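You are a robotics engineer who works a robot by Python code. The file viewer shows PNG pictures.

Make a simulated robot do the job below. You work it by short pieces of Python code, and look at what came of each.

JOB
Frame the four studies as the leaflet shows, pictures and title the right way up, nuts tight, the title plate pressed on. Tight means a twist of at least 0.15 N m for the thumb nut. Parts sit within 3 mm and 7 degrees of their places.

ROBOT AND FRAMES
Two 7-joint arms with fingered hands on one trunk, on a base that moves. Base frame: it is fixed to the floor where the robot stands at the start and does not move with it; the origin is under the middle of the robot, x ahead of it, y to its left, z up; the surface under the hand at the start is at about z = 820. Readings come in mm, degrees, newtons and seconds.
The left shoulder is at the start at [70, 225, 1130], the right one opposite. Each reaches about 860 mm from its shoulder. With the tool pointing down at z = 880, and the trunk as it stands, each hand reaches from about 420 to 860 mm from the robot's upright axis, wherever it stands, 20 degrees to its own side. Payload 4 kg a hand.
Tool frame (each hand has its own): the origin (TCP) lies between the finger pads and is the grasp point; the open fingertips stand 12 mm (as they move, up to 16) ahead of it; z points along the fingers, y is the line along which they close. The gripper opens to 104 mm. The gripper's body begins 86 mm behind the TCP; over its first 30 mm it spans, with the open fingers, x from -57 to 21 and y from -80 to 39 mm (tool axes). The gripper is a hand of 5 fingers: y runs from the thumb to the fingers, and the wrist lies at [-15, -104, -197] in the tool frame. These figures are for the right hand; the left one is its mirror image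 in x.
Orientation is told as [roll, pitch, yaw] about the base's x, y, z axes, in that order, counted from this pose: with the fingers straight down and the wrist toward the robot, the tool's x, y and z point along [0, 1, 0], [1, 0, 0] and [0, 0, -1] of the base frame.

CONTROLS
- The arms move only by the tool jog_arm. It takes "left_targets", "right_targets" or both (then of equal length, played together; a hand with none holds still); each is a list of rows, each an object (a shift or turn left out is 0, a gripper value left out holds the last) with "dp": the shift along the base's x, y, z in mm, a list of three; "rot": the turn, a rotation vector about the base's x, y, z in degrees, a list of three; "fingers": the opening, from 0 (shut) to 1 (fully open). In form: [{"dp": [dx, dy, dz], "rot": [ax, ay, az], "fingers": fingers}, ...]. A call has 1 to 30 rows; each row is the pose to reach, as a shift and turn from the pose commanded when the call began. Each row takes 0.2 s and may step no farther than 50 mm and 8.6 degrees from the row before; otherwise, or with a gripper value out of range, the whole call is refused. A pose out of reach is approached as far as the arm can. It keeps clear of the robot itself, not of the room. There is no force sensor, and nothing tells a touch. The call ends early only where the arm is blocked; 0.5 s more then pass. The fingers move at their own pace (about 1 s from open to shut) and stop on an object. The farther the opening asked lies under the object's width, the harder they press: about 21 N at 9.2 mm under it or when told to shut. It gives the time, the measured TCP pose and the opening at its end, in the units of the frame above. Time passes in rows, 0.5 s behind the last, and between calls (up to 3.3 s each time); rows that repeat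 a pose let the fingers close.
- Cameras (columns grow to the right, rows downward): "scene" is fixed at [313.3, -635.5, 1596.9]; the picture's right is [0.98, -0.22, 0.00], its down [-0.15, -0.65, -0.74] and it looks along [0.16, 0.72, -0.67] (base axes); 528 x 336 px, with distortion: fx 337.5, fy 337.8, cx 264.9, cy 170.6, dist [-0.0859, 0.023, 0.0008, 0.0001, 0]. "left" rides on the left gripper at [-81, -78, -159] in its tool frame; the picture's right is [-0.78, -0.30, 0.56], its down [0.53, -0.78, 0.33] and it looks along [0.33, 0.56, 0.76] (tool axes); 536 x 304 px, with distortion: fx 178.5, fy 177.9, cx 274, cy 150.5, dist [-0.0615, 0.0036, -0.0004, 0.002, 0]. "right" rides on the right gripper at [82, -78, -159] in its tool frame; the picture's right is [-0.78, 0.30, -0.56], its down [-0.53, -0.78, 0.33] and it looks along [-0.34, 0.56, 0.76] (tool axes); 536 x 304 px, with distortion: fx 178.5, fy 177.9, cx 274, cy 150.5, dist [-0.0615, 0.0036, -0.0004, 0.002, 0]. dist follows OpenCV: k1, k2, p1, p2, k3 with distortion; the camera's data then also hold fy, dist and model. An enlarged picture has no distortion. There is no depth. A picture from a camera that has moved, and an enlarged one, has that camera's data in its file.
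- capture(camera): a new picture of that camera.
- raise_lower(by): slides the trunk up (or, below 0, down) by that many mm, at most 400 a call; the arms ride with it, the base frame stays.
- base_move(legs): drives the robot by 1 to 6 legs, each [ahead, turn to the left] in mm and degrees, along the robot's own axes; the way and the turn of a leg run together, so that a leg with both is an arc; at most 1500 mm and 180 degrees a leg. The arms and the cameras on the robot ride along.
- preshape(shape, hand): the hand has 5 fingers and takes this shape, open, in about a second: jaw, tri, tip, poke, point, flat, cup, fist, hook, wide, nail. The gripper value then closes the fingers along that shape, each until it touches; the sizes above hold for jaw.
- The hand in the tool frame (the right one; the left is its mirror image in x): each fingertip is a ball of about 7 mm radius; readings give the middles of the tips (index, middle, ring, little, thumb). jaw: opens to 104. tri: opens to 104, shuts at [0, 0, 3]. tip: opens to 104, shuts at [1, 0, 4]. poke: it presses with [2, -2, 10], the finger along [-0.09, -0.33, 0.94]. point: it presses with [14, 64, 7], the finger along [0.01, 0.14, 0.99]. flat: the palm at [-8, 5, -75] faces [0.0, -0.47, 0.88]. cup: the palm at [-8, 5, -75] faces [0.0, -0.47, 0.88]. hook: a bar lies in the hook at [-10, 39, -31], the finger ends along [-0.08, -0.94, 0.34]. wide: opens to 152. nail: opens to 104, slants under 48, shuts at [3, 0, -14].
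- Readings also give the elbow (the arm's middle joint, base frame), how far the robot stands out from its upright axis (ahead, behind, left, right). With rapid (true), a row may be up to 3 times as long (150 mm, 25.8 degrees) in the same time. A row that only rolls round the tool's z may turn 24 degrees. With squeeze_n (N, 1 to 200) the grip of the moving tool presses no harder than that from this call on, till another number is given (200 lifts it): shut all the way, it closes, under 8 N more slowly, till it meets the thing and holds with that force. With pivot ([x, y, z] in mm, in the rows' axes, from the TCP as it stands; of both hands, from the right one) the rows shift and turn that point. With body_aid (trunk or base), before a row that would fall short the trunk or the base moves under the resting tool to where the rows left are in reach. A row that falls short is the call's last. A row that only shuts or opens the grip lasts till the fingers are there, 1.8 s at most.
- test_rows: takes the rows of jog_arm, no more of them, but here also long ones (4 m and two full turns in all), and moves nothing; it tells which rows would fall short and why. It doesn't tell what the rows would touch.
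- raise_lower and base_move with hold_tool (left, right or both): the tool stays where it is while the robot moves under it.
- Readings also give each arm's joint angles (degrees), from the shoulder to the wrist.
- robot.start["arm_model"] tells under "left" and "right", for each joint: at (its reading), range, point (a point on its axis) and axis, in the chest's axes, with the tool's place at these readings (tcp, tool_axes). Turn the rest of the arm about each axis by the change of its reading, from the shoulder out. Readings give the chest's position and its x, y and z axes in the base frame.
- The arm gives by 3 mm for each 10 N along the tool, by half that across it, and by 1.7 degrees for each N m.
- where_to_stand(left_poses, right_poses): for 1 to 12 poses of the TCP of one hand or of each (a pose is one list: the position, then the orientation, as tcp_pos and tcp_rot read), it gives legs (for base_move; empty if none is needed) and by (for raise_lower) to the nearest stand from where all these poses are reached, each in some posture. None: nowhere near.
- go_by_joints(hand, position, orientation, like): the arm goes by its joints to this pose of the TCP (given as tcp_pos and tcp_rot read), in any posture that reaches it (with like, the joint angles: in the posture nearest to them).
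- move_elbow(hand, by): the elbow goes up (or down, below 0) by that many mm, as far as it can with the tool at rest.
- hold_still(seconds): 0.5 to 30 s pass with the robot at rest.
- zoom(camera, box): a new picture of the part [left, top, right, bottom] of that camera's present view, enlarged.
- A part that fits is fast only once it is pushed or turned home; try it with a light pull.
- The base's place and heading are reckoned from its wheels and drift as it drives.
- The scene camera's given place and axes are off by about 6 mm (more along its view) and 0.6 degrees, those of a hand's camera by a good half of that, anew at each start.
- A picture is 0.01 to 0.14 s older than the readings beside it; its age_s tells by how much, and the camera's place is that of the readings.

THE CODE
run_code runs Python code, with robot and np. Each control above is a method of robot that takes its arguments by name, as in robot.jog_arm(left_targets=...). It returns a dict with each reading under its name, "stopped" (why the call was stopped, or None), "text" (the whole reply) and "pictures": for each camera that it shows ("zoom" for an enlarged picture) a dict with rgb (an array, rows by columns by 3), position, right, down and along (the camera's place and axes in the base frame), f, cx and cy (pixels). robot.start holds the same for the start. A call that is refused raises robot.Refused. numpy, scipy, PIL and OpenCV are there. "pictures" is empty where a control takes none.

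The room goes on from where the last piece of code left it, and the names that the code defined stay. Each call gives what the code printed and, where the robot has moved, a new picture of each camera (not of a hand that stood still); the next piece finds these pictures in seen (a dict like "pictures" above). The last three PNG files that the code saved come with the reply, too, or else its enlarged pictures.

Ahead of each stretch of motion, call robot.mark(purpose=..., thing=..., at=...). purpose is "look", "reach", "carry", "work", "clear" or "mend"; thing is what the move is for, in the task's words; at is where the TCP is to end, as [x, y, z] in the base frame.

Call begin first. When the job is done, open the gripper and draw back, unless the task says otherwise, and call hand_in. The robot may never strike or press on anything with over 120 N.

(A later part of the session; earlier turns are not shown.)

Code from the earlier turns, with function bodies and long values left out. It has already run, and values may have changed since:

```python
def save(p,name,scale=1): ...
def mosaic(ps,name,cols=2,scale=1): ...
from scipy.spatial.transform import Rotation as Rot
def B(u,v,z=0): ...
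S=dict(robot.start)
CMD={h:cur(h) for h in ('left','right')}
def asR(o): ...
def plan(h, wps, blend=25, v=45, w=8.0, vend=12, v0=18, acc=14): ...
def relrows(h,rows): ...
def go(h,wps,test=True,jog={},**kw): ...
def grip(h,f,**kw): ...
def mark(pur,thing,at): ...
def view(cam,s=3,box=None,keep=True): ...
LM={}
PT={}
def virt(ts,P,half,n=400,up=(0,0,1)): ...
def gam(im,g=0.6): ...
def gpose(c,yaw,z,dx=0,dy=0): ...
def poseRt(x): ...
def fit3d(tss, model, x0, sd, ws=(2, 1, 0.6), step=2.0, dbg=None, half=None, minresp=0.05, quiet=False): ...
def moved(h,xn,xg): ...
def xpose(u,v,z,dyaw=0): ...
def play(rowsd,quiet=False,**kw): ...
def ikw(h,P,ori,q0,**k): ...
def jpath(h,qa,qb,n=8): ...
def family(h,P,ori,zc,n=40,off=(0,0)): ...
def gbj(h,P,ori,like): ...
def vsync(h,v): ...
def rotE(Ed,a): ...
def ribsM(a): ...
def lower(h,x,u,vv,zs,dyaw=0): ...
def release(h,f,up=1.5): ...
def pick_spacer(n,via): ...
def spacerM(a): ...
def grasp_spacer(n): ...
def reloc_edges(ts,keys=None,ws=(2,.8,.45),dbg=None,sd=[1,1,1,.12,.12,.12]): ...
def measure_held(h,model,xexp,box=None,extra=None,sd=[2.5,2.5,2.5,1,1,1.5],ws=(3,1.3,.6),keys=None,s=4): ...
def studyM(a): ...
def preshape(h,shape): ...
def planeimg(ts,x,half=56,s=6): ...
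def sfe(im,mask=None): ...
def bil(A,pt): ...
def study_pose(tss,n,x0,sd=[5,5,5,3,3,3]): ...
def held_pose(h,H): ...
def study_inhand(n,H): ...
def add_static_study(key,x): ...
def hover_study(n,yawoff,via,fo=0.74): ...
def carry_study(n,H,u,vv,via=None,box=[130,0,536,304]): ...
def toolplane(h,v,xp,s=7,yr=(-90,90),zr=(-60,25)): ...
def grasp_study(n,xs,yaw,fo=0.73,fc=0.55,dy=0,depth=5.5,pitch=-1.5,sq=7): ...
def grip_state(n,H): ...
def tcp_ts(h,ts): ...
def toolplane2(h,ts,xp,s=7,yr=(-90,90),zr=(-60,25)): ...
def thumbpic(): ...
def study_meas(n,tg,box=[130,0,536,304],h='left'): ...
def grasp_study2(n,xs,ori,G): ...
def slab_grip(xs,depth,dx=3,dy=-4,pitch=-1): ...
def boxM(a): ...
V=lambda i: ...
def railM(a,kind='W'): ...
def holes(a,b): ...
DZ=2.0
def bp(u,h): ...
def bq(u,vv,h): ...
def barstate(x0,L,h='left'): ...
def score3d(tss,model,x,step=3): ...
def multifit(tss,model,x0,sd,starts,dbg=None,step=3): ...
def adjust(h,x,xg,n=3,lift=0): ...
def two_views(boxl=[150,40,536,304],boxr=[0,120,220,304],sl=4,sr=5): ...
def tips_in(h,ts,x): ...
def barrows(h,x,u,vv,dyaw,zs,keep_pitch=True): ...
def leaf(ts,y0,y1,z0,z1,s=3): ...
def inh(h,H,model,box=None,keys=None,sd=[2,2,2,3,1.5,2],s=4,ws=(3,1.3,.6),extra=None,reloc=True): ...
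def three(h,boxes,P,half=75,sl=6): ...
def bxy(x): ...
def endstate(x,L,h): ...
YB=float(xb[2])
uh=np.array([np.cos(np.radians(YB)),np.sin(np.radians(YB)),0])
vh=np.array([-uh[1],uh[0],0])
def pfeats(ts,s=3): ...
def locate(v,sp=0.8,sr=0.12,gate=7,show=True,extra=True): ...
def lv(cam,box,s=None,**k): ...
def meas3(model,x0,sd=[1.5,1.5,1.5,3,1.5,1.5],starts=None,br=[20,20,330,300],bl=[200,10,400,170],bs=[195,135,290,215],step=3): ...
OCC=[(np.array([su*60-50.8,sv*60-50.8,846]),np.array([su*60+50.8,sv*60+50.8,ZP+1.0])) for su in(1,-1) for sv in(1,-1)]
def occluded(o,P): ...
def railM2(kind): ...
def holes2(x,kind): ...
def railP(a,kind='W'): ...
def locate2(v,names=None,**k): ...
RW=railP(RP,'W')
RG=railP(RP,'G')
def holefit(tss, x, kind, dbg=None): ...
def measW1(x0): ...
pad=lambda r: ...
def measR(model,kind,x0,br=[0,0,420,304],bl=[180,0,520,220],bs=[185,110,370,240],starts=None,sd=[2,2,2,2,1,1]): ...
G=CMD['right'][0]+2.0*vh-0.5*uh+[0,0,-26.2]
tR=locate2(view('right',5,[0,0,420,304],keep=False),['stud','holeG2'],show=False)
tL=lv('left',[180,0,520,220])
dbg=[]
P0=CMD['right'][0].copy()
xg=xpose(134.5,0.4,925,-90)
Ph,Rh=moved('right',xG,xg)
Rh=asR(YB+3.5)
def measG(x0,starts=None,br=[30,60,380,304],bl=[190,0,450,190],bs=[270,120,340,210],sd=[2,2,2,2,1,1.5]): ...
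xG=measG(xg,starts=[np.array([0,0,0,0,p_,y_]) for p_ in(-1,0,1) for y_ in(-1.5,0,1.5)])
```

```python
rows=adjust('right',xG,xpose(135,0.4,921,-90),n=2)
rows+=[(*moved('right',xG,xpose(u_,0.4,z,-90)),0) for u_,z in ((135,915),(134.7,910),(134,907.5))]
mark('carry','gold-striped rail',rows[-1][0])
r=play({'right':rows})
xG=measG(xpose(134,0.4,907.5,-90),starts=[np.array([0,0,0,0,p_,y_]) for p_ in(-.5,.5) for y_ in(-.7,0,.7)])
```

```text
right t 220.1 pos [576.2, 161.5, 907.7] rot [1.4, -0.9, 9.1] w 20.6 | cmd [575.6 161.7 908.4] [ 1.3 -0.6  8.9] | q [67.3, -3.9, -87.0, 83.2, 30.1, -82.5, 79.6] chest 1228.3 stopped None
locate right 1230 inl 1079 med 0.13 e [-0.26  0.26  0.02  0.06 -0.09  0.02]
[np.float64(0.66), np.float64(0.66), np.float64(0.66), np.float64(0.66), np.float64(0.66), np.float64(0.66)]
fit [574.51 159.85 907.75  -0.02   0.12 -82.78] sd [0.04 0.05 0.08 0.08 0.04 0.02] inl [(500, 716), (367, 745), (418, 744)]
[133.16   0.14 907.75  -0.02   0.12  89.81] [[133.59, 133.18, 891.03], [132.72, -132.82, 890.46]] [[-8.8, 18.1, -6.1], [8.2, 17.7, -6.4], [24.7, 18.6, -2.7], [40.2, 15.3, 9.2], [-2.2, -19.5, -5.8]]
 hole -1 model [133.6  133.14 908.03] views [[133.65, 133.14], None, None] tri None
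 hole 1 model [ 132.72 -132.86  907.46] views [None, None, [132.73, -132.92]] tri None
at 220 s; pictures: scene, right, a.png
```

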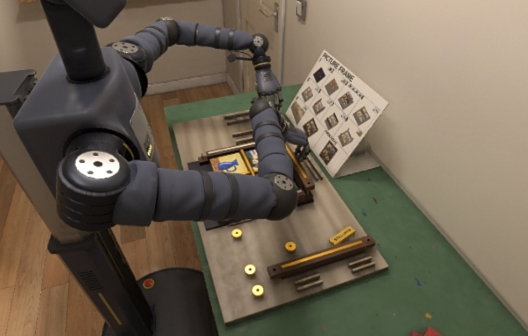

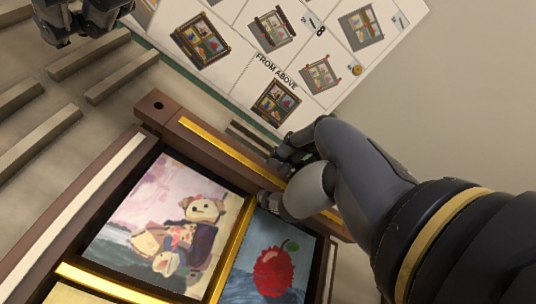

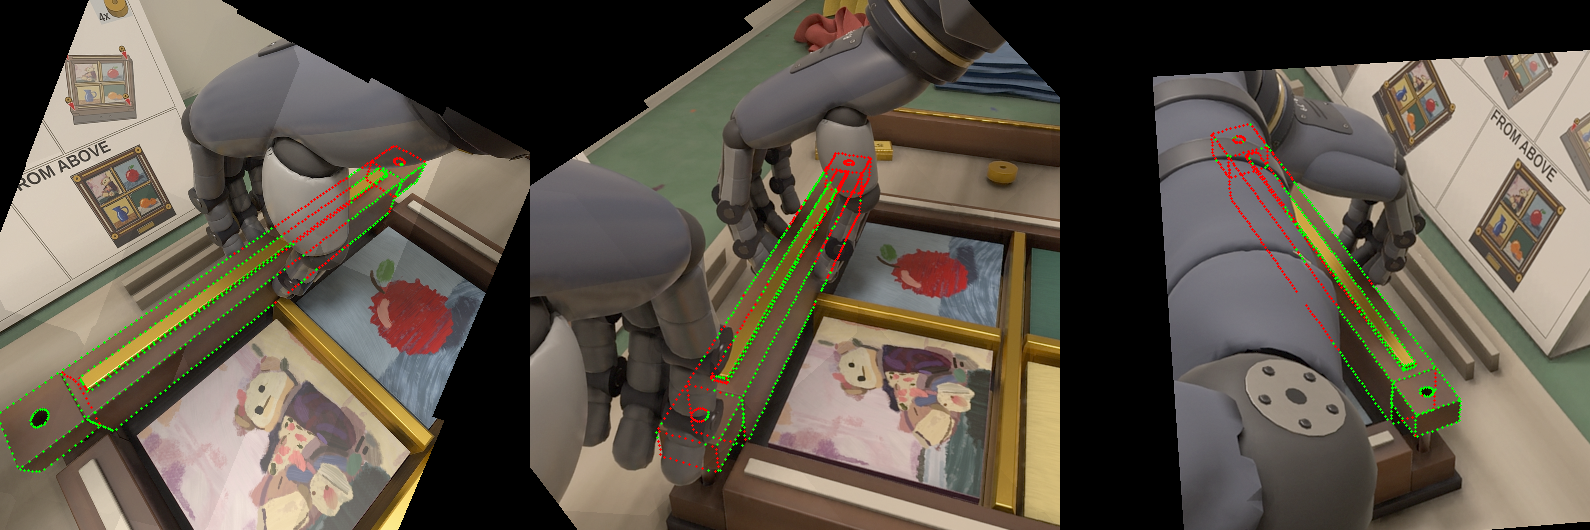

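```python
P0,R0c=CMD['right'];d=0.2*vh
rows=[(P0+d+[0,0,-z],R0c,0) for z in (2.5,5,8,11,13.3)]
mark('carry','gold-striped rail',rows[-1][0])
r=play({'right':rows})
xG=measG(xpose(133,0.2,894.5,-90),starts=[np.array([0,0,z_,0,p_,0]) for z_,p_ in((0,0),(2,0),(4,2),(4,-2),(0,1),(0,-1))])
```

```text
right t 221.3 pos [575.4, 162.1, 896.5] rot [1.4, -1.0, 9.1] w 20.4 | cmd [575.6 161.9 895.1] [ 1.3 -0.6  8.9] | q [66.1, -4.1, -87.6, 82.1, 29.0, -81.2, 79.7] chest 1229.0 stopped None
locate right 1218 inl 1086 med 0.12 e [-1.02  1.14  0.34 -0.06 -0.02  0.09]
[np.float64(0.66), np.float64(0.66), np.float64(0.66), np.float64(0.66), np.float64(0.65), np.float64(0.65)]
fit [574.93 159.81 895.95  -0.64  -0.03 -82.28] sd [0.04 0.05 0.07 0.09 0.04 0.02] inl [(487, 715), (362, 731), (418, 731)]
[133.57   0.04 895.95  -0.64  -0.03 -89.7 ] [[132.68, 133.03, 878.88], [134.09, -132.96, 879.02]] [[-8.8, 18.3, -6.2], [8.2, 17.7, -6.5], [24.5, 18.4, -2.3], [40.2, 14.9, 9.0], [-2.5, -19.4, -6.3]]
 hole -1 model [132.87 133.04 895.88] views [[132.94, 133.03], None, None] tri None
 hole 1 model [ 134.28 -132.95  896.02] views [None, None, [134.29, -133.03]] tri None
at 221 s; pictures: scene, right, a.png
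```

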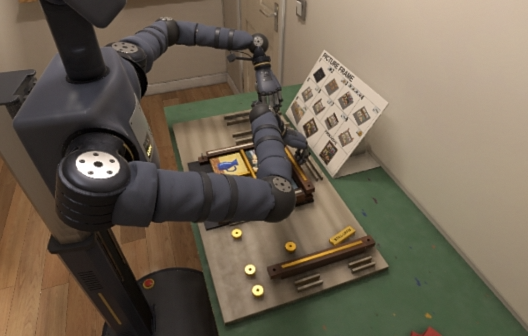

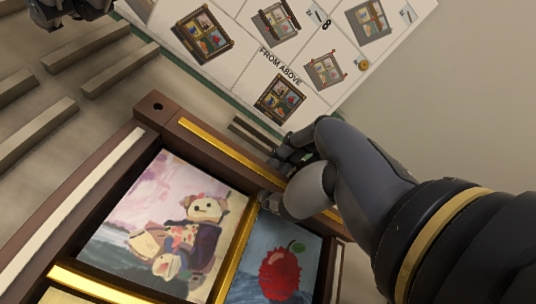

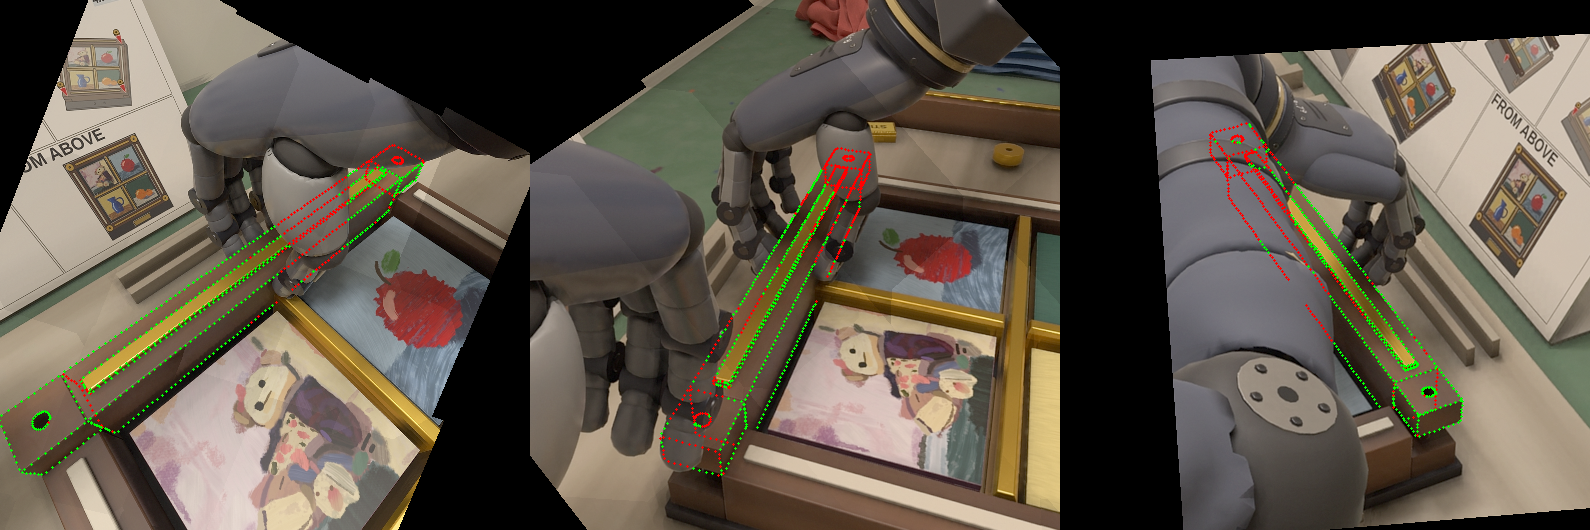

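```python
P0,R0c=CMD['right'];d=0.3*vh-0.3*uh
rr=[(P0+d+[0,0,-1.2],R0c,0.0),(P0+d+[0,0,-1.2],R0c,0.24),(P0+d+[0,0,-0.5],R0c,0.29),(P0+d+[0,0,0],R0c,0.34),(P0+d+[0,0,3],R0c,0.37),(P0+d+[0,0,12],R0c,0.37),(P0+d+[0,0,22],R0c,0.37)]
mark('clear','gold-striped rail',rr[-1][0])
r=play({'right':rr})
xG=measG(xpose(133,0.2,879.7,-90),starts=[np.array([0,0,z_,0,p_,0]) for z_,p_ in((0,0),(2,0),(8,3),(8,-3),(15,0))])
xg2r=np.array([*(PT['holeG2a.0']+PT['holeG2b.0'])[:2]/2,870.4,0,0,YB])
tS=lv('scene',[215,210,400,310]);dbg=[]
xg2=fit3d([tS],lambda a:RG,xg2r,[2,2,.1,.1,.05,1],ws=(3,1.5,.6),step=3,dbg=dbg);print(bxy(xg2r).round(2),bxy(xg2).round(2));mosaic(dbg,'b.png',1)
```

```text
right t 223.7 pos [575.5, 162.0, 916.7] rot [1.4, -0.9, 9.1] w 37.6 | cmd [575.2 162.1 917.1] [ 1.3 -0.6  8.9] | q [67.5, -4.0, -85.8, 83.5, 30.3, -83.4, 78.8] chest 1228.9 stopped None
locate right 1322 inl 1187 med 0.12 e [-0.19  0.12 -0.77  0.04 -0.12  0.04]
[np.float64(0.67), np.float64(0.43), np.float64(0.43), np.float64(0.39), np.float64(0.39)]
fit [574.92 159.82 895.88  -0.79  -0.1  -82.31] sd [0.04 0.05 0.07 0.1  0.04 0.02] inl [(545, 715), (443, 731), (365, 731)]
[133.57   0.05 895.88  -0.79  -0.1  -89.73] [[132.7, 133.02, 878.65], [133.97, -132.98, 879.11]] [[-8.3, 27.8, 15.0], [7.9, 27.7, 13.9], [24.4, 29.2, 17.3], [40.1, 30.3, 29.3], [-1.4, -27.1, 14.0]]
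 hole -1 model [132.93 133.05 895.65] views [[132.9, 133.04], None, None] tri None
 hole 1 model [ 134.2  -132.94  896.11] views [[134.08, -132.96], None, [134.22, -133.02]] tri (array([ 134.16, -133.02,  896.08]), array([0.06, 0.06]))
fit [ 563.96 -192.31  870.34   -0.02    0.05    7.14] sd [0.06 0.07 0.1  0.08 0.04 0.03] inl [(632, 750)]
[  77.31 -348.22  870.4     0.      0.      0.  ] [  77.26 -347.72  870.34   -0.02    0.05   -0.27]
at 224 s; pictures: scene, right, a.png, b.png
```

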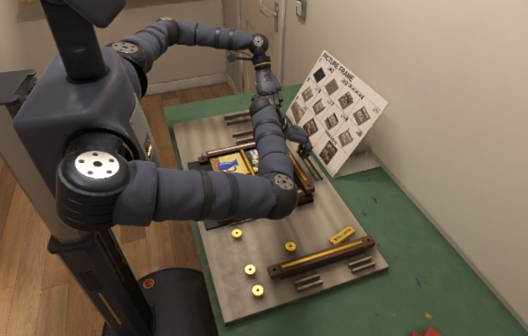

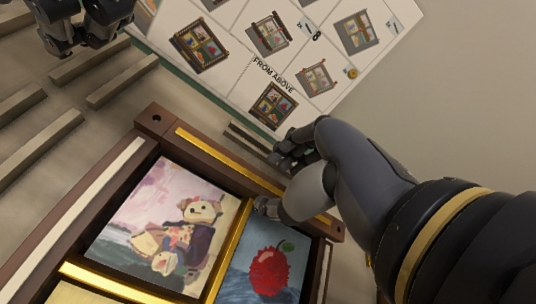

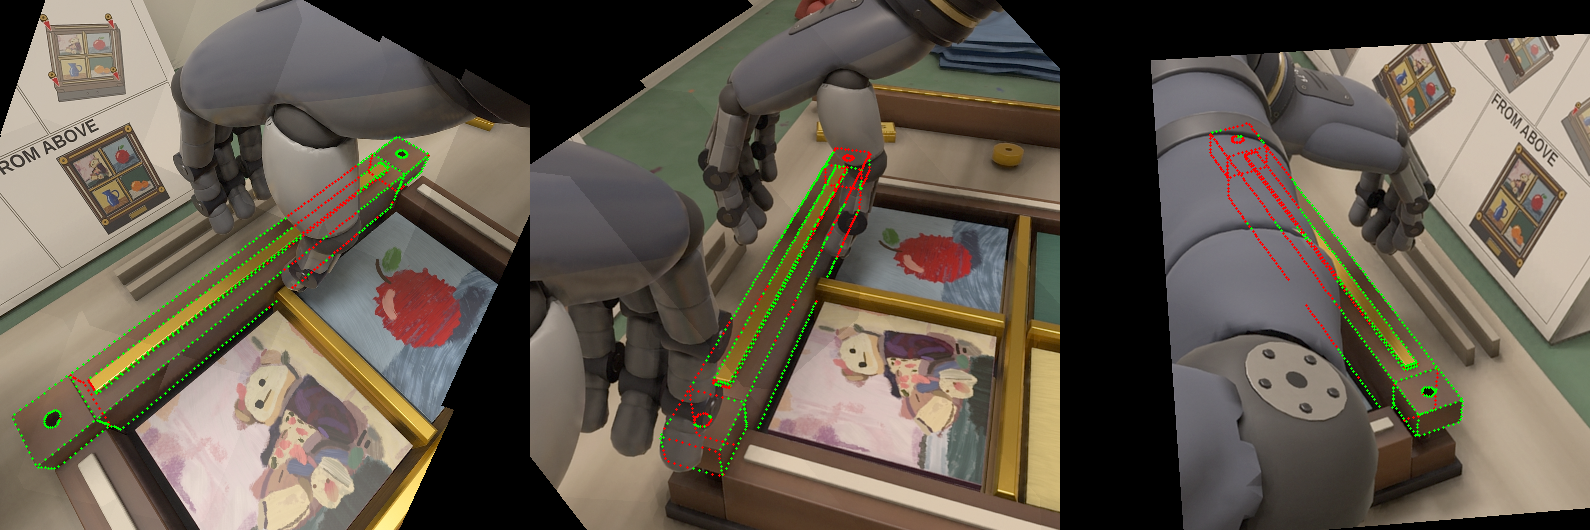

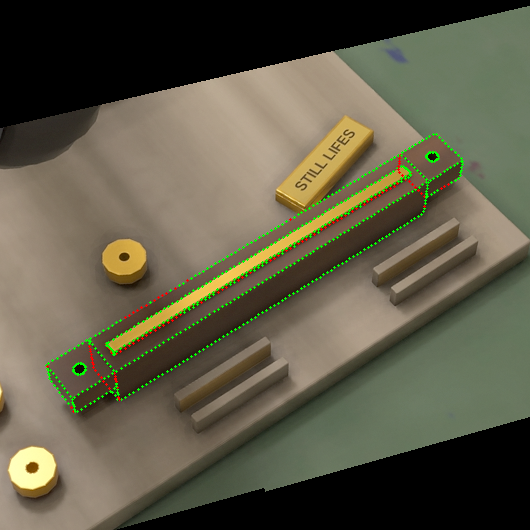

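```python
tR=locate(view('right',6,[60,60,380,290],keep=False));tL=lv('left',[190,0,450,190],6);tS=lv('scene',[270,120,340,210])
ims=[]
for ts,P in ((tR,B(120,122,874)),(tR,B(120,-120,872)),(tS,B(130,-125,872)),(tL,B(122,122,872)),(tL,B(120,-120,872)),(tR,B(118,0,878))):
    ims.append(gam(virt(ts,P,26,530)['rgb'],0.55))
mosaic(ims,'a.png',3)
dbg=[];xa=fit3d([tR,tL,tS],lambda a:RW,xpose(0.6,133.4,879.6),[1,1,1,1,.3,.5],ws=(1.5,.6),step=2);xb_=fit3d([tR,tL,tS],lambda a:RW,xpose(-.4,-132.2,879.4),[1,1,1,1,.3,.5],ws=(1.5,.6),step=2)
print(bxy(xa).round(2),holes2(xa,'W'),bxy(xb_).round(2),holes2(xb_,'W'))
```

```text
locate right 1245 inl 1108 med 0.12 e [-0.14  0.03 -0.78  0.02 -0.13  0.04]
locate left 3507 inl 2829 med 0.15 e [-0.74 -0.62  0.96 -0.   -0.05  0.15]
fit [425.7  274.89 879.62   0.3   -0.05   7.38] sd [0.05 0.03 0.04 0.06 0.04 0.02] inl [(342, 891), (823, 971), (0, 847)]
fit [459.15  11.55 879.39   0.04   0.07   7.47] sd [0.05 0.13 0.07 0.14 0.04 0.07] inl [(205, 813), (626, 827), (160, 1002)]
[  0.43 133.41 879.62   0.3   -0.05  -0.03] [[-132.54, 133.66, 845.5], [133.46, 133.51, 845.74]] [  -0.37 -132.04  879.39    0.04    0.07    0.05] [[-133.41, -132.15, 845.55], [132.59, -131.89, 845.24]]
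at 224 s; pictures: a.png
```

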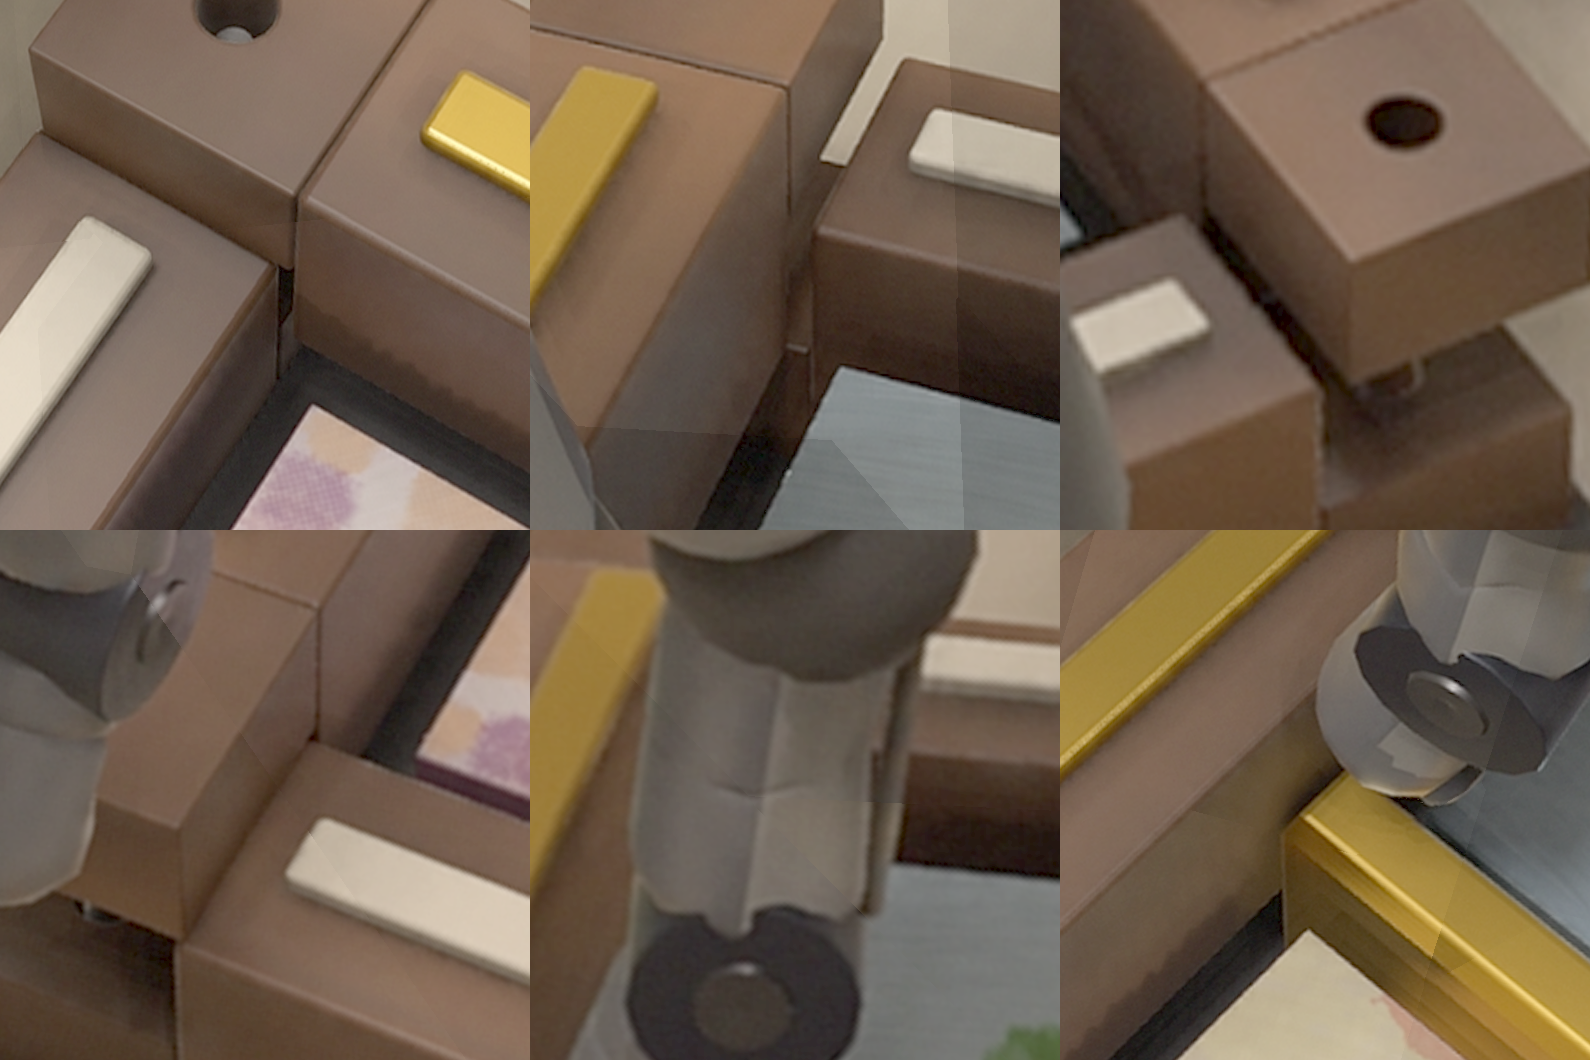

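```python
P0,R0c=CMD['right'];Rz=lambda a:Rot.from_euler('z',a,degrees=True).as_matrix()
G=P0+[0,0,-18.8]+0.2*uh;R1_=Rz(-0.6)@R0c
mark('mend','gold-striped rail',G)
rows=[(P0+[0,0,-8],R0c,0.37),(P0+[0,0,-15],R1_,0.36),(G,R1_,0.34),(G,R1_,0.2),(G,R1_,0.0),(G,R1_,0.0)]
r=play({'right':rows},squeeze_n=15)
rows=[(G+0.7*vh+[0,0,1.0],R1_,0),(G+1.4*vh+[0,0,1.0],R1_,0),(G+1.4*vh+[0,0,-1.0],R1_,0),(G+1.4*vh+[0,0,-3.3],R1_,0)]
r=play({'right':rows})
xG=measG(xpose(133,0.8,893,-90),starts=[np.array([0,0,z_,0,p_,y_]) for z_,p_,y_ in((0,0,0),(2.5,0,0),(1,.7,0),(1,-.7,0),(1,0,-.4))])
```

```text
right t 226.0 pos [574.6, 162.1, 898.1] rot [1.3, -0.9, 8.5] w 24.1 | cmd [575.4 162.2 898.3] [ 1.3 -0.6  8.3] | q [65.8, -4.2, -86.9, 82.2, 28.6, -81.9, 79.5] chest 1228.9 stopped None
right t 227.0 pos [574.7, 162.4, 897.7] rot [1.4, -1.0, 8.5] w 24.1 | cmd [575.2 163.6 895. ] [ 1.3 -0.6  8.3] | q [65.6, -4.4, -86.9, 81.9, 28.5, -81.8, 79.5] chest 1229.0 stopped None
locate right 1247 inl 1117 med 0.12 e [-0.44 -0.43 -0.76 -0.02 -0.04  0.1 ]
[np.float64(0.66), np.float64(0.66), np.float64(0.66), np.float64(0.66), np.float64(0.66)]
fit [575.64 160.25 895.79  -0.62  -0.16 -82.62] sd [0.04 0.05 0.08 0.09 0.04 0.02] inl [(495, 715), (356, 734), (432, 732)]
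[134.33   0.39 895.79  -0.62  -0.16  89.97] [[134.23, 133.34, 878.41], [134.07, -132.66, 879.16]] [[-9.3, 17.8, -2.7], [7.5, 18.5, -2.8], [24.0, 18.7, -0.5], [39.9, 17.8, 11.3], [-2.4, -20.0, -4.0]]
 hole -1 model [134.41 133.39 895.41] views [[134.43, 133.38], None, None] tri None
 hole 1 model [ 134.26 -132.61  896.16] views [None, None, [134.25, -132.75]] tri None
at 227 s; pictures: scene, right, a.png
```

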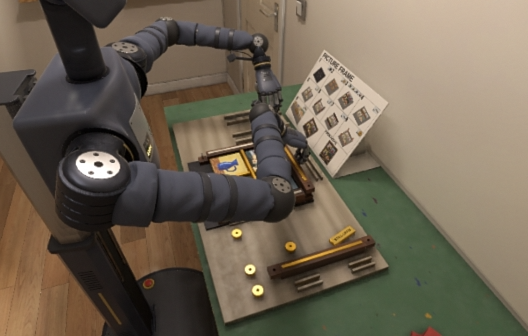

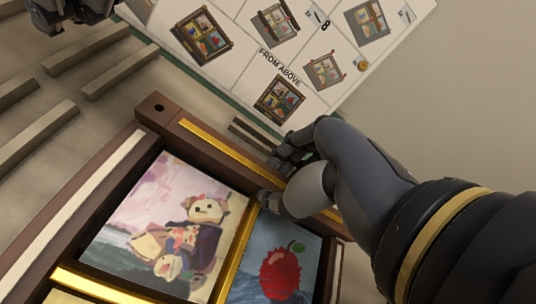

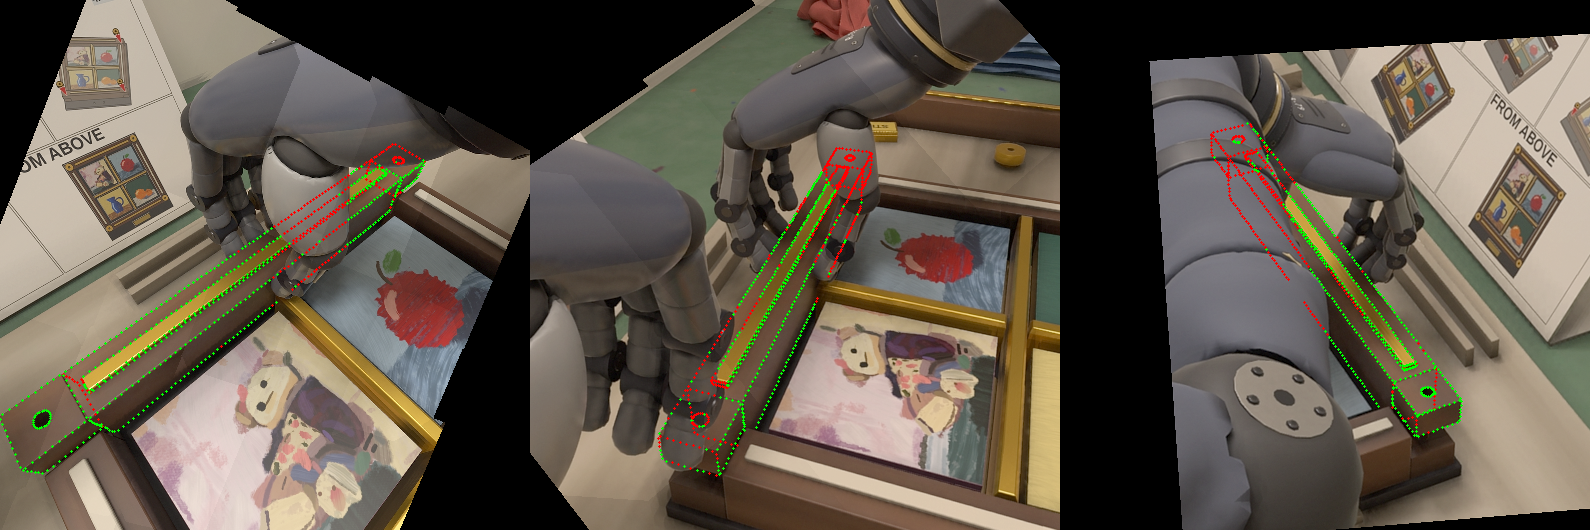

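```python
P0,R0c=CMD['right']
G=P0+[0,0,5.0]-0.7*uh+0.8*vh
rows=[(P0+[0,0,3]-0.5*uh,R0c,0),(G,R0c,0)]
r=play({'right':rows})
xG=measG(xpose(133.7,1.0,897.5,-90),starts=[np.array([0,0,z_,0,p_,y_]) for z_,p_,y_ in((0,0,0),(-1.5,0,0),(0,.5,0),(0,-.5,0))])
```

```text
right t 227.8 pos [575.8, 164.1, 900.1] rot [1.2, -0.8, 8.6] w 24.0 | cmd [574.4 164.3 900. ] [ 1.3 -0.6  8.3] | q [66.8, -4.6, -87.7, 81.9, 29.7, -81.8, 80.1] chest 1228.2 stopped None
locate right 1233 inl 1120 med 0.11 e [-0.16 -1.06  0.7   0.1  -0.01  0.07]
[np.float64(0.65), np.float64(0.65), np.float64(0.65), np.float64(0.65)]
fit [575.46 161.5  898.07  -0.8   -0.89 -82.59] sd [0.04 0.05 0.08 0.09 0.04 0.02] inl [(485, 715), (358, 735), (407, 737)]
[134.31   1.65 898.07  -0.8   -0.89  89.99] [[134.09, 134.38, 879.02], [134.06, -131.59, 883.13]] [[-9.3, 17.9, -2.3], [6.8, 19.2, -3.3], [24.0, 18.8, -0.4], [40.1, 17.9, 11.2], [-2.3, -19.9, -3.9]]
 hole -1 model [134.33 134.64 896.02] views [[134.32, 134.64], None, None] tri None
 hole 1 model [ 134.3  -131.33  900.13] views [None, None, [134.28, -131.34]] tri None
at 228 s; pictures: scene, a.png
```

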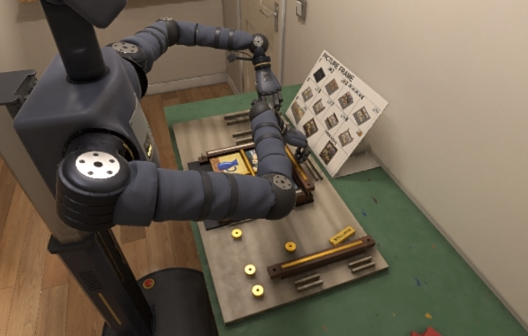

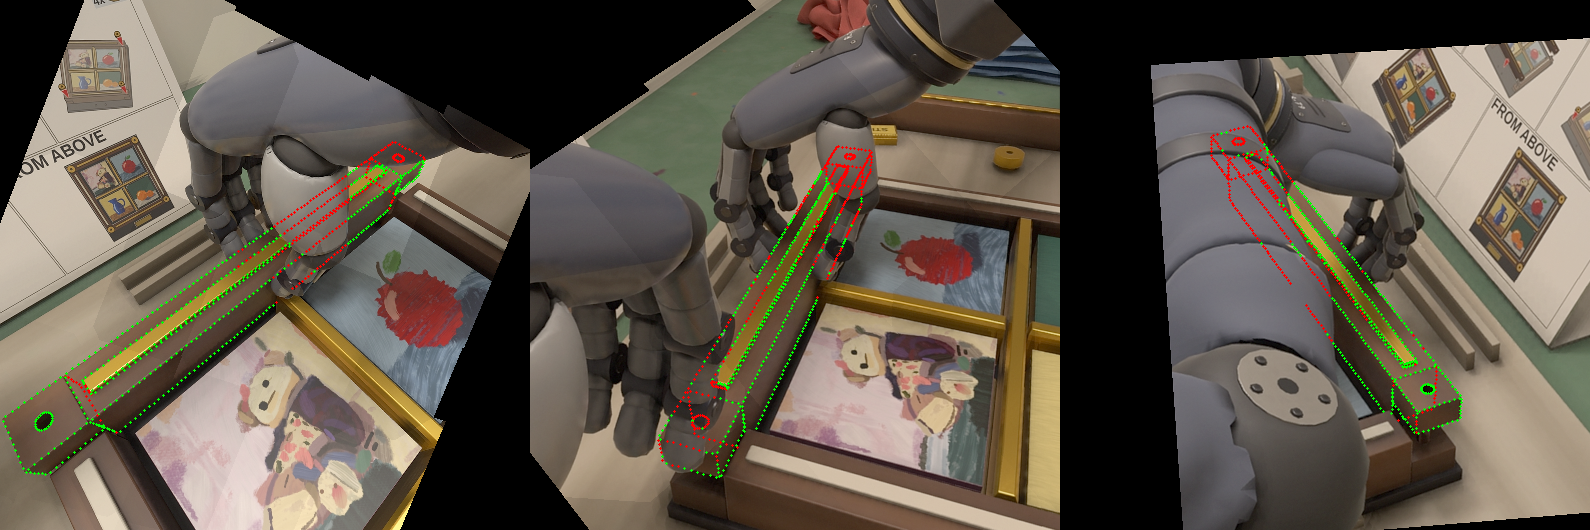

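```python
P0,R0c=CMD['right']
Rp_=Rot.from_rotvec(np.radians(0.5)*uh).as_matrix()@R0c
rows=[(P0+[0,0,-z]-0.5*vh,Rp_,0) for z in (1.5,3.5,6)]
r=play({'right':rows})
xG=measG(xpose(134,1.0,893,-90),starts=[np.array([0,0,z_,0,p_,y_]) for z_,p_,y_ in((0,0,0),(2.5,0,0),(1,1,0),(1,-1,0))])
```

```text
right t 228.7 pos [575.6, 165.0, 896.3] rot [1.7, -1.0, 8.3] w 23.8 | cmd [574.5 163.8 894. ] [ 1.8 -0.7  8.3] | q [66.3, -4.4, -87.7, 81.8, 29.0, -81.3, 80.6] chest 1228.1 stopped None
locate right 1247 inl 1118 med 0.12 e [-0.22  0.42 -0.85  0.01 -0.13  0.09]
[np.float64(0.65), np.float64(0.65), np.float64(0.65), np.float64(0.65)]
fit [575.61 161.3  895.31  -0.99  -0.06 -82.62] sd [0.04 0.05 0.08 0.09 0.04 0.02] inl [(486, 714), (356, 733), (432, 732)]
[134.43   1.43 895.31  -0.99  -0.06  89.96] [[134.22, 134.41, 878.17], [134.05, -131.59, 878.46]] [[-9.2, 18.0, -2.7], [7.0, 19.2, -3.5], [24.1, 18.7, -0.6], [40.1, 17.7, 11.2], [-2.3, -19.8, -4.4]]
 hole -1 model [134.52 134.43 895.17] views [[134.52, 134.39], None, None] tri None
 hole 1 model [ 134.35 -131.57  895.46] views [None, None, [134.33, -131.69]] tri None
at 229 s; pictures: scene, a.png
```

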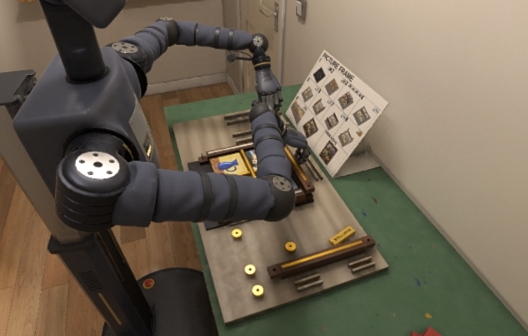

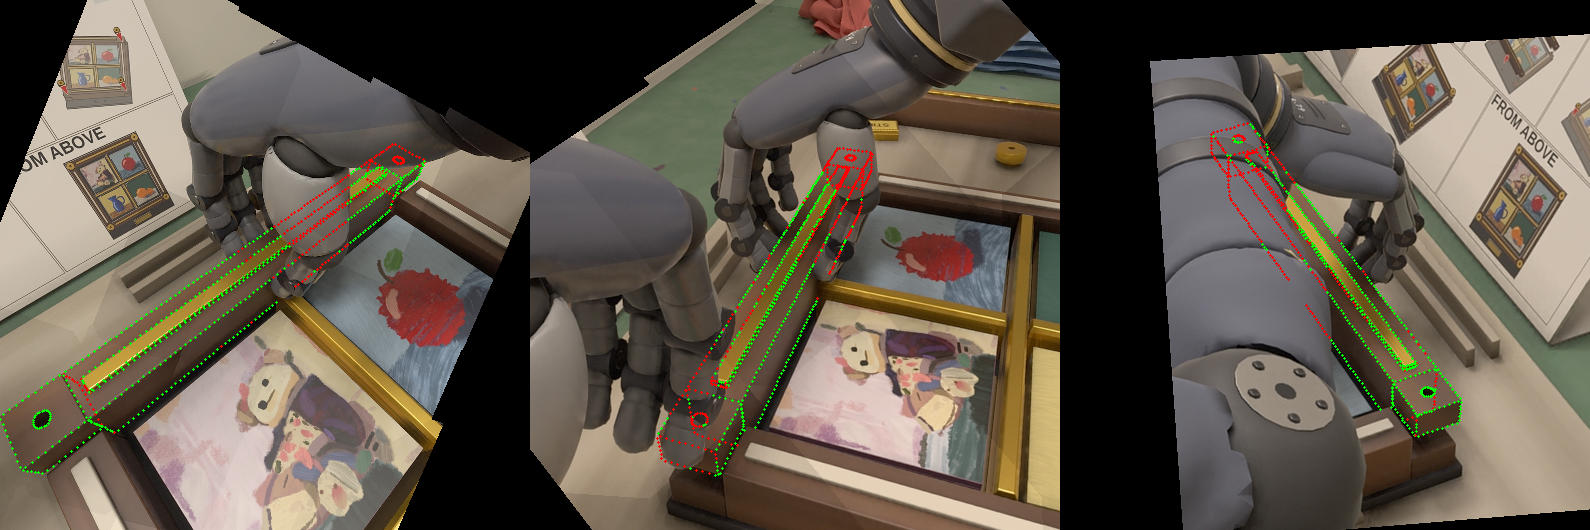

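```python
P0,R0c=CMD['right'];d=-0.4*vh-0.3*uh
rr=[(P0+d+[0,0,-1.8],R0c,0.0),(P0+d+[0,0,-1.8],R0c,0.0),(P0+d+[0,0,-1],R0c,0.24),(P0+d+[0,0,0],R0c,0.30),(P0+d+[0,0,1.5],R0c,0.35)]
r=play({'right':rr})
xG=measG(xpose(134,1.0,879.7,-90),starts=[np.array([0,0,z_,0,p_,0]) for z_,p_ in((0,0),(2,0),(8,3.4),(8,-3.4),(15.5,0))])
```

```text
right t 230.2 pos [575.9, 162.5, 894.3] rot [1.7, -0.9, 8.0] w 34.5 | cmd [574.3 163.3 895.5] [ 1.8 -0.7  8.3] | q [66.1, -4.1, -87.7, 82.1, 28.8, -81.5, 80.8] chest 1228.8 stopped None
locate right 1237 inl 1114 med 0.11 e [ 0.44 -0.24 -0.6   0.1  -0.09 -0.01]
[np.float64(0.63), np.float64(0.63), np.float64(0.39), np.float64(0.37), np.float64(0.37)]
fit [574.6  160.58 879.54  -2.1    0.15 -82.59] sd [0.04 0.05 0.08 0.19 0.04 0.02] inl [(417, 612), (378, 631), (340, 625)]
[133.35   0.85 879.54  -2.1    0.15  90.  ] [[132.73, 133.89, 862.91], [132.72, -132.1, 862.2]] [[-8.5, 24.4, 10.1], [8.7, 24.8, 10.0], [26.7, 26.1, 14.2], [41.3, 27.3, 24.9], [-1.1, -25.6, 8.7]]
 hole -1 model [133.35 133.85 879.89] views [[133.31, 133.8], None, None] tri None
 hole 1 model [ 133.34 -132.15  879.18] views [None, None, None] tri None
at 230 s; pictures: scene, right, a.png
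```

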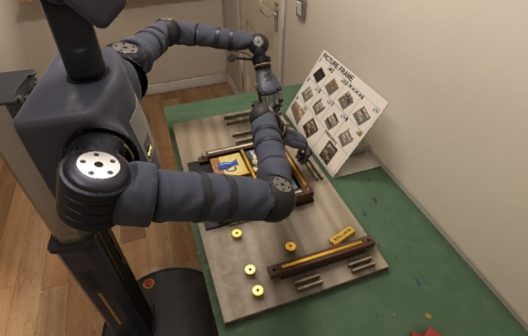

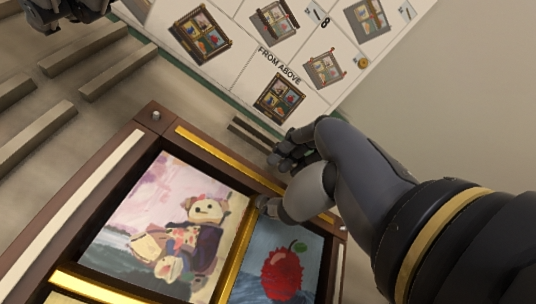

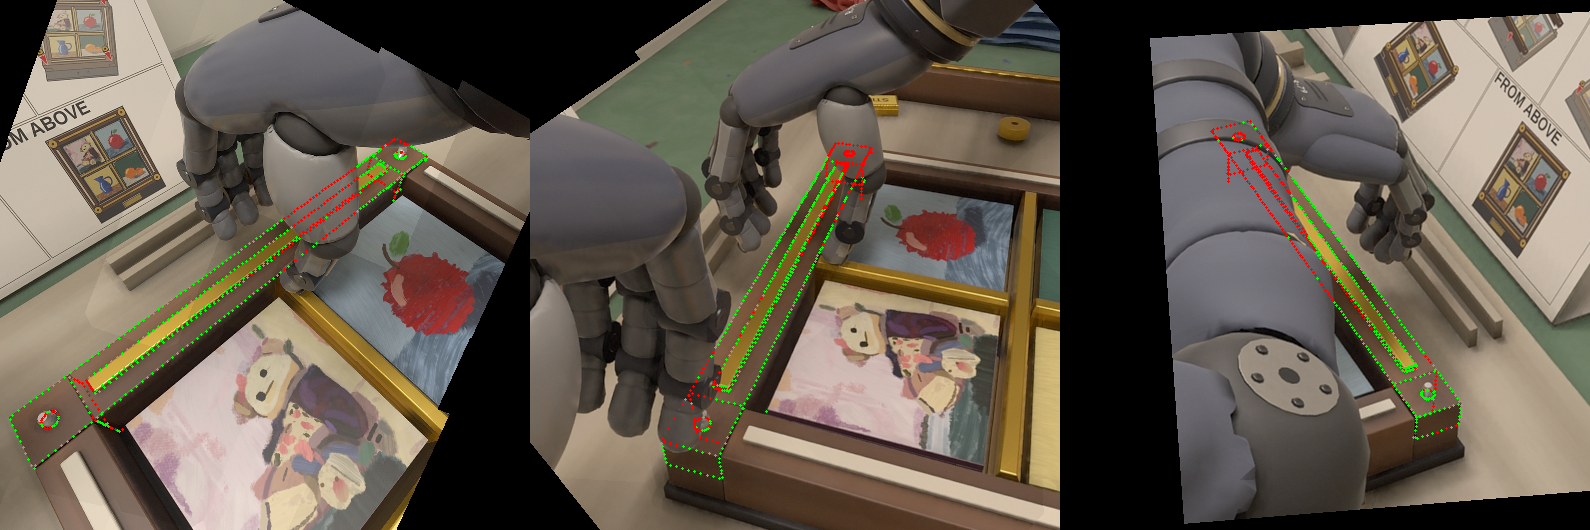

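```python
OCC.append((np.array([119.5,-146,846.]),np.array([147,147.5,879.5])))
for n in ('holeG2a','holeG2b'):
    R_,t_=poseRt(xg2);P=R_@[133 if n[-1]=='a' else -133,0,0]+t_;PT[n+'.0']=np.r_[P[:2],870.43];LM[n]['pose'][:2]=P[:2]
P0,R0c=CMD['right']
GW=gpose(xg2,xg2[5]+90,870.4-5.3+DZ+3.7,-0.5)+0.7*vh
mark('reach','gold-striped rail',GW+[0,0,26])
r=go('right',[(P0+[0,0,30],None,0.37),(GW+[0,0,52],xg2[5]+90,0.37),(GW+[0,0,26],xg2[5]+90,0.37)],blend=12,v0=10,vend=8)
tR=locate2(view('right',5,[0,0,420,304],keep=False),['stud','holeG2'],show=False);tL=lv('left',[180,0,520,220])
dbg=[];xG=fit3d([tR,tL],lambda a:RG,xg2,[1,1,.3,.5,.2,.5],ws=(3,1.5,.6),step=3,dbg=dbg);print('G2',bxy(xG).round(2),tips_in('right',tR,xG))
mosaic(dbg,'a.png',3)
```

```text
right t 233.7 pos [563.4, -192.0, 894.9] rot [-0.1, 0.0, 97.0] w 38.3 | cmd [ 563.4 -191.7  896.8] [ 0.   0.  97.1] | q [69.0, 50.7, -82.8, 88.8, 111.8, -64.0, -69.7] chest 1228.3 stopped None
locate2 e [-0.86 -0.37 -0.47  0.16  0.04  0.1 ] {'studTR.0': 0.23, 'holeG2a.0': 0.25, 'holeG2b.0': 0.28}
locate left 3573 inl 2943 med 0.14 e [-0.65 -0.5   0.9   0.   -0.03  0.14]
fit [ 564.04 -191.79  870.02   -0.58   -0.08    7.11] sd [0.06 0.04 0.05 0.14 0.03 0.02] inl [(469, 719), (540, 704)]
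G2 [  77.41 -347.21  870.02   -0.58   -0.08   -0.31] [[-6.5, 24.4, 20.4], [10.4, 24.2, 19.7], [27.9, 24.4, 24.9], [42.6, 27.1, 36.7], [0.1, -28.4, 20.7]]
at 234 s; pictures: scene, right, a.png
```

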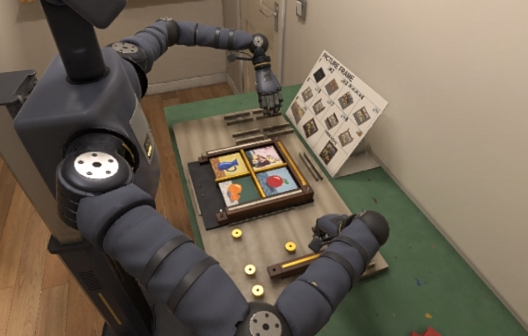

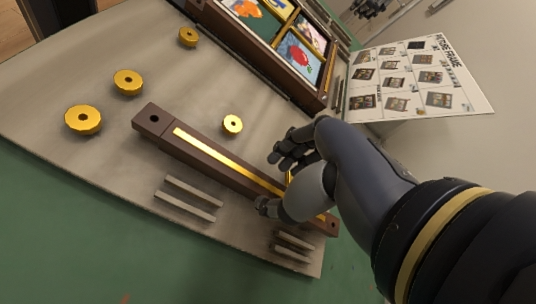

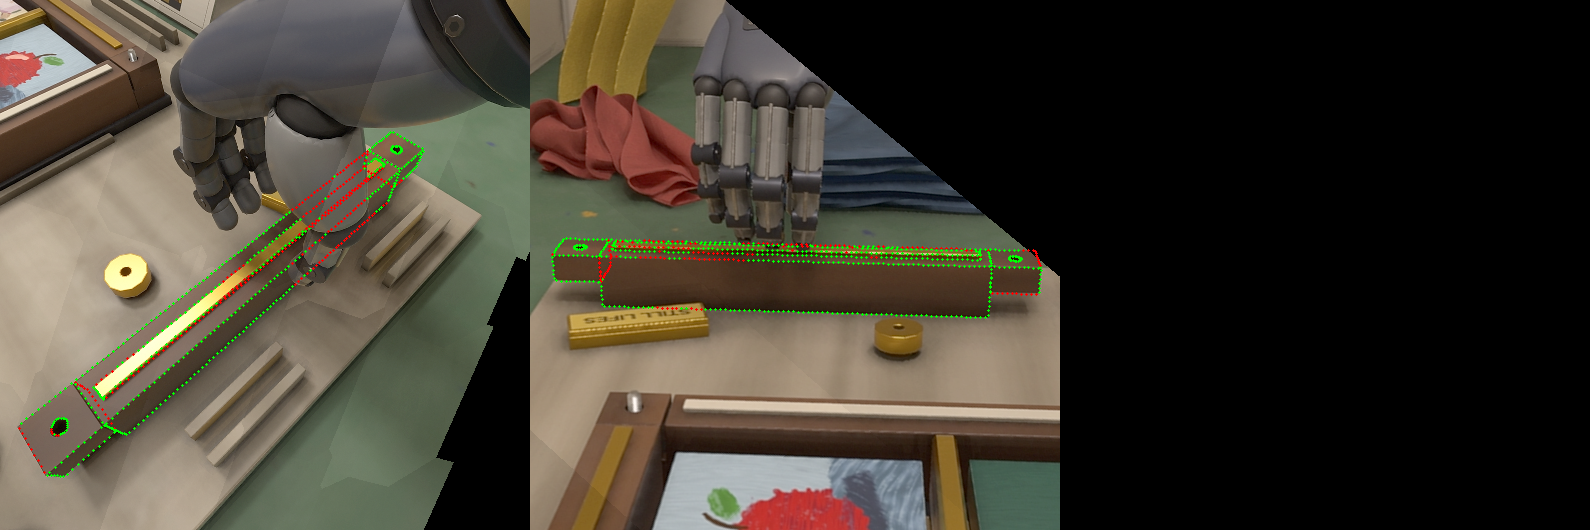

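```python
G=CMD['right'][0]+1.2*vh-0.6*uh+[0,0,-26.3]
mark('reach','gold-striped rail',G)
r=go('right',[(G,None,0.37)],v0=10,vend=5)
r=grip('right',0,squeeze_n=200);print(S['right_fingertips'])
tR=locate2(view('right',5,[0,0,420,304],keep=False),['stud'],show=False);tL=lv('left',[180,0,520,220])
dbg=[];xG=fit3d([tR,tL],lambda a:RG,xG,[2,2,.3,1,.3,1.5],ws=(3,1.5,.6),step=3,dbg=dbg);print('G2',bxy(xG).round(2),tips_in('right',tR,xG))
mosaic(dbg,'a.png',3)
P0=CMD['right'][0].copy();xg=xpose(-135,0.8,925,90)
Ph,Rh=moved('right',xG,xg);Rh=asR(YB+180+2.0)
wps=[(P0+[0,0,20],None,0,12),(P0+[0,0,70],None,0,30),(Ph+[0,0,14],Rh,0,35),(Ph,Rh,0)]
rows=plan('right',wps,blend=10,v0=6,acc=10,vend=5,w=7);print(len(rows))
print(robot.test_rows(right_targets=relrows('right',rows[:29]+[(Ph-[0,0,33],Rh,0)]))['text'][:400])
print(S['stands out'] if 'stands out' in S else [k for k in S])
```

```text
right t 234.5 pos [564.6, -191.7, 869.4] rot [0.0, 0.0, 97.0] w 38.3 | cmd [ 562.6 -190.6  870.5] [ 0.   0.  97.1] | q [66.2, 49.5, -83.0, 86.6, 111.0, -62.2, -71.9] chest 1228.3 stopped None
right t 235.6 pos [564.6, -192.0, 869.9] rot [-0.1, 0.1, 97.0] w 22.9 | cmd [ 562.6 -190.6  870.5] [ 0.   0.  97.1] | q [66.2, 49.5, -83.0, 86.7, 110.9, -62.2, -71.9] chest 1228.3 stopped None
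[[6.2, 18.7, 3.2], [-11.0, 18.2, 4.0], [-28.0, 17.6, 0.1], [-41.8, 14.6, -11.3], [-0.3, -20.7, 3.5]]
locate2 e [-0.87 -0.79 -0.66  0.03  0.08  0.03] {'studTR.0': 0.44}
locate left 3579 inl 2945 med 0.14 e [-0.74 -0.48  0.91  0.   -0.04  0.14]
fit [ 564.15 -192.91  869.95   -0.79   -0.05    6.5 ] sd [0.07 0.04 0.05 0.13 0.03 0.02] inl [(402, 719), (484, 704)]
G2 [  77.37 -348.34  869.95   -0.79   -0.05   -0.91] [[-6.9, 19.2, -4.6], [10.3, 18.9, -5.5], [27.4, 18.4, -1.6], [41.2, 15.4, 9.7], [0.0, -20.1, -5.5]]
23
every row is in reach
right fingertips at the last pose, as now bent (base frame): [[290.0, 116.0, 889.0], [287.0, 133.0, 889.0], [284.0, 149.0, 893.0], [285.0, 164.0, 905.0], [327.0, 128.0, 890.0]]
[584.0, 270.0, 600.0, 534.0]
at 236 s; pictures: scene, right, a.png
```

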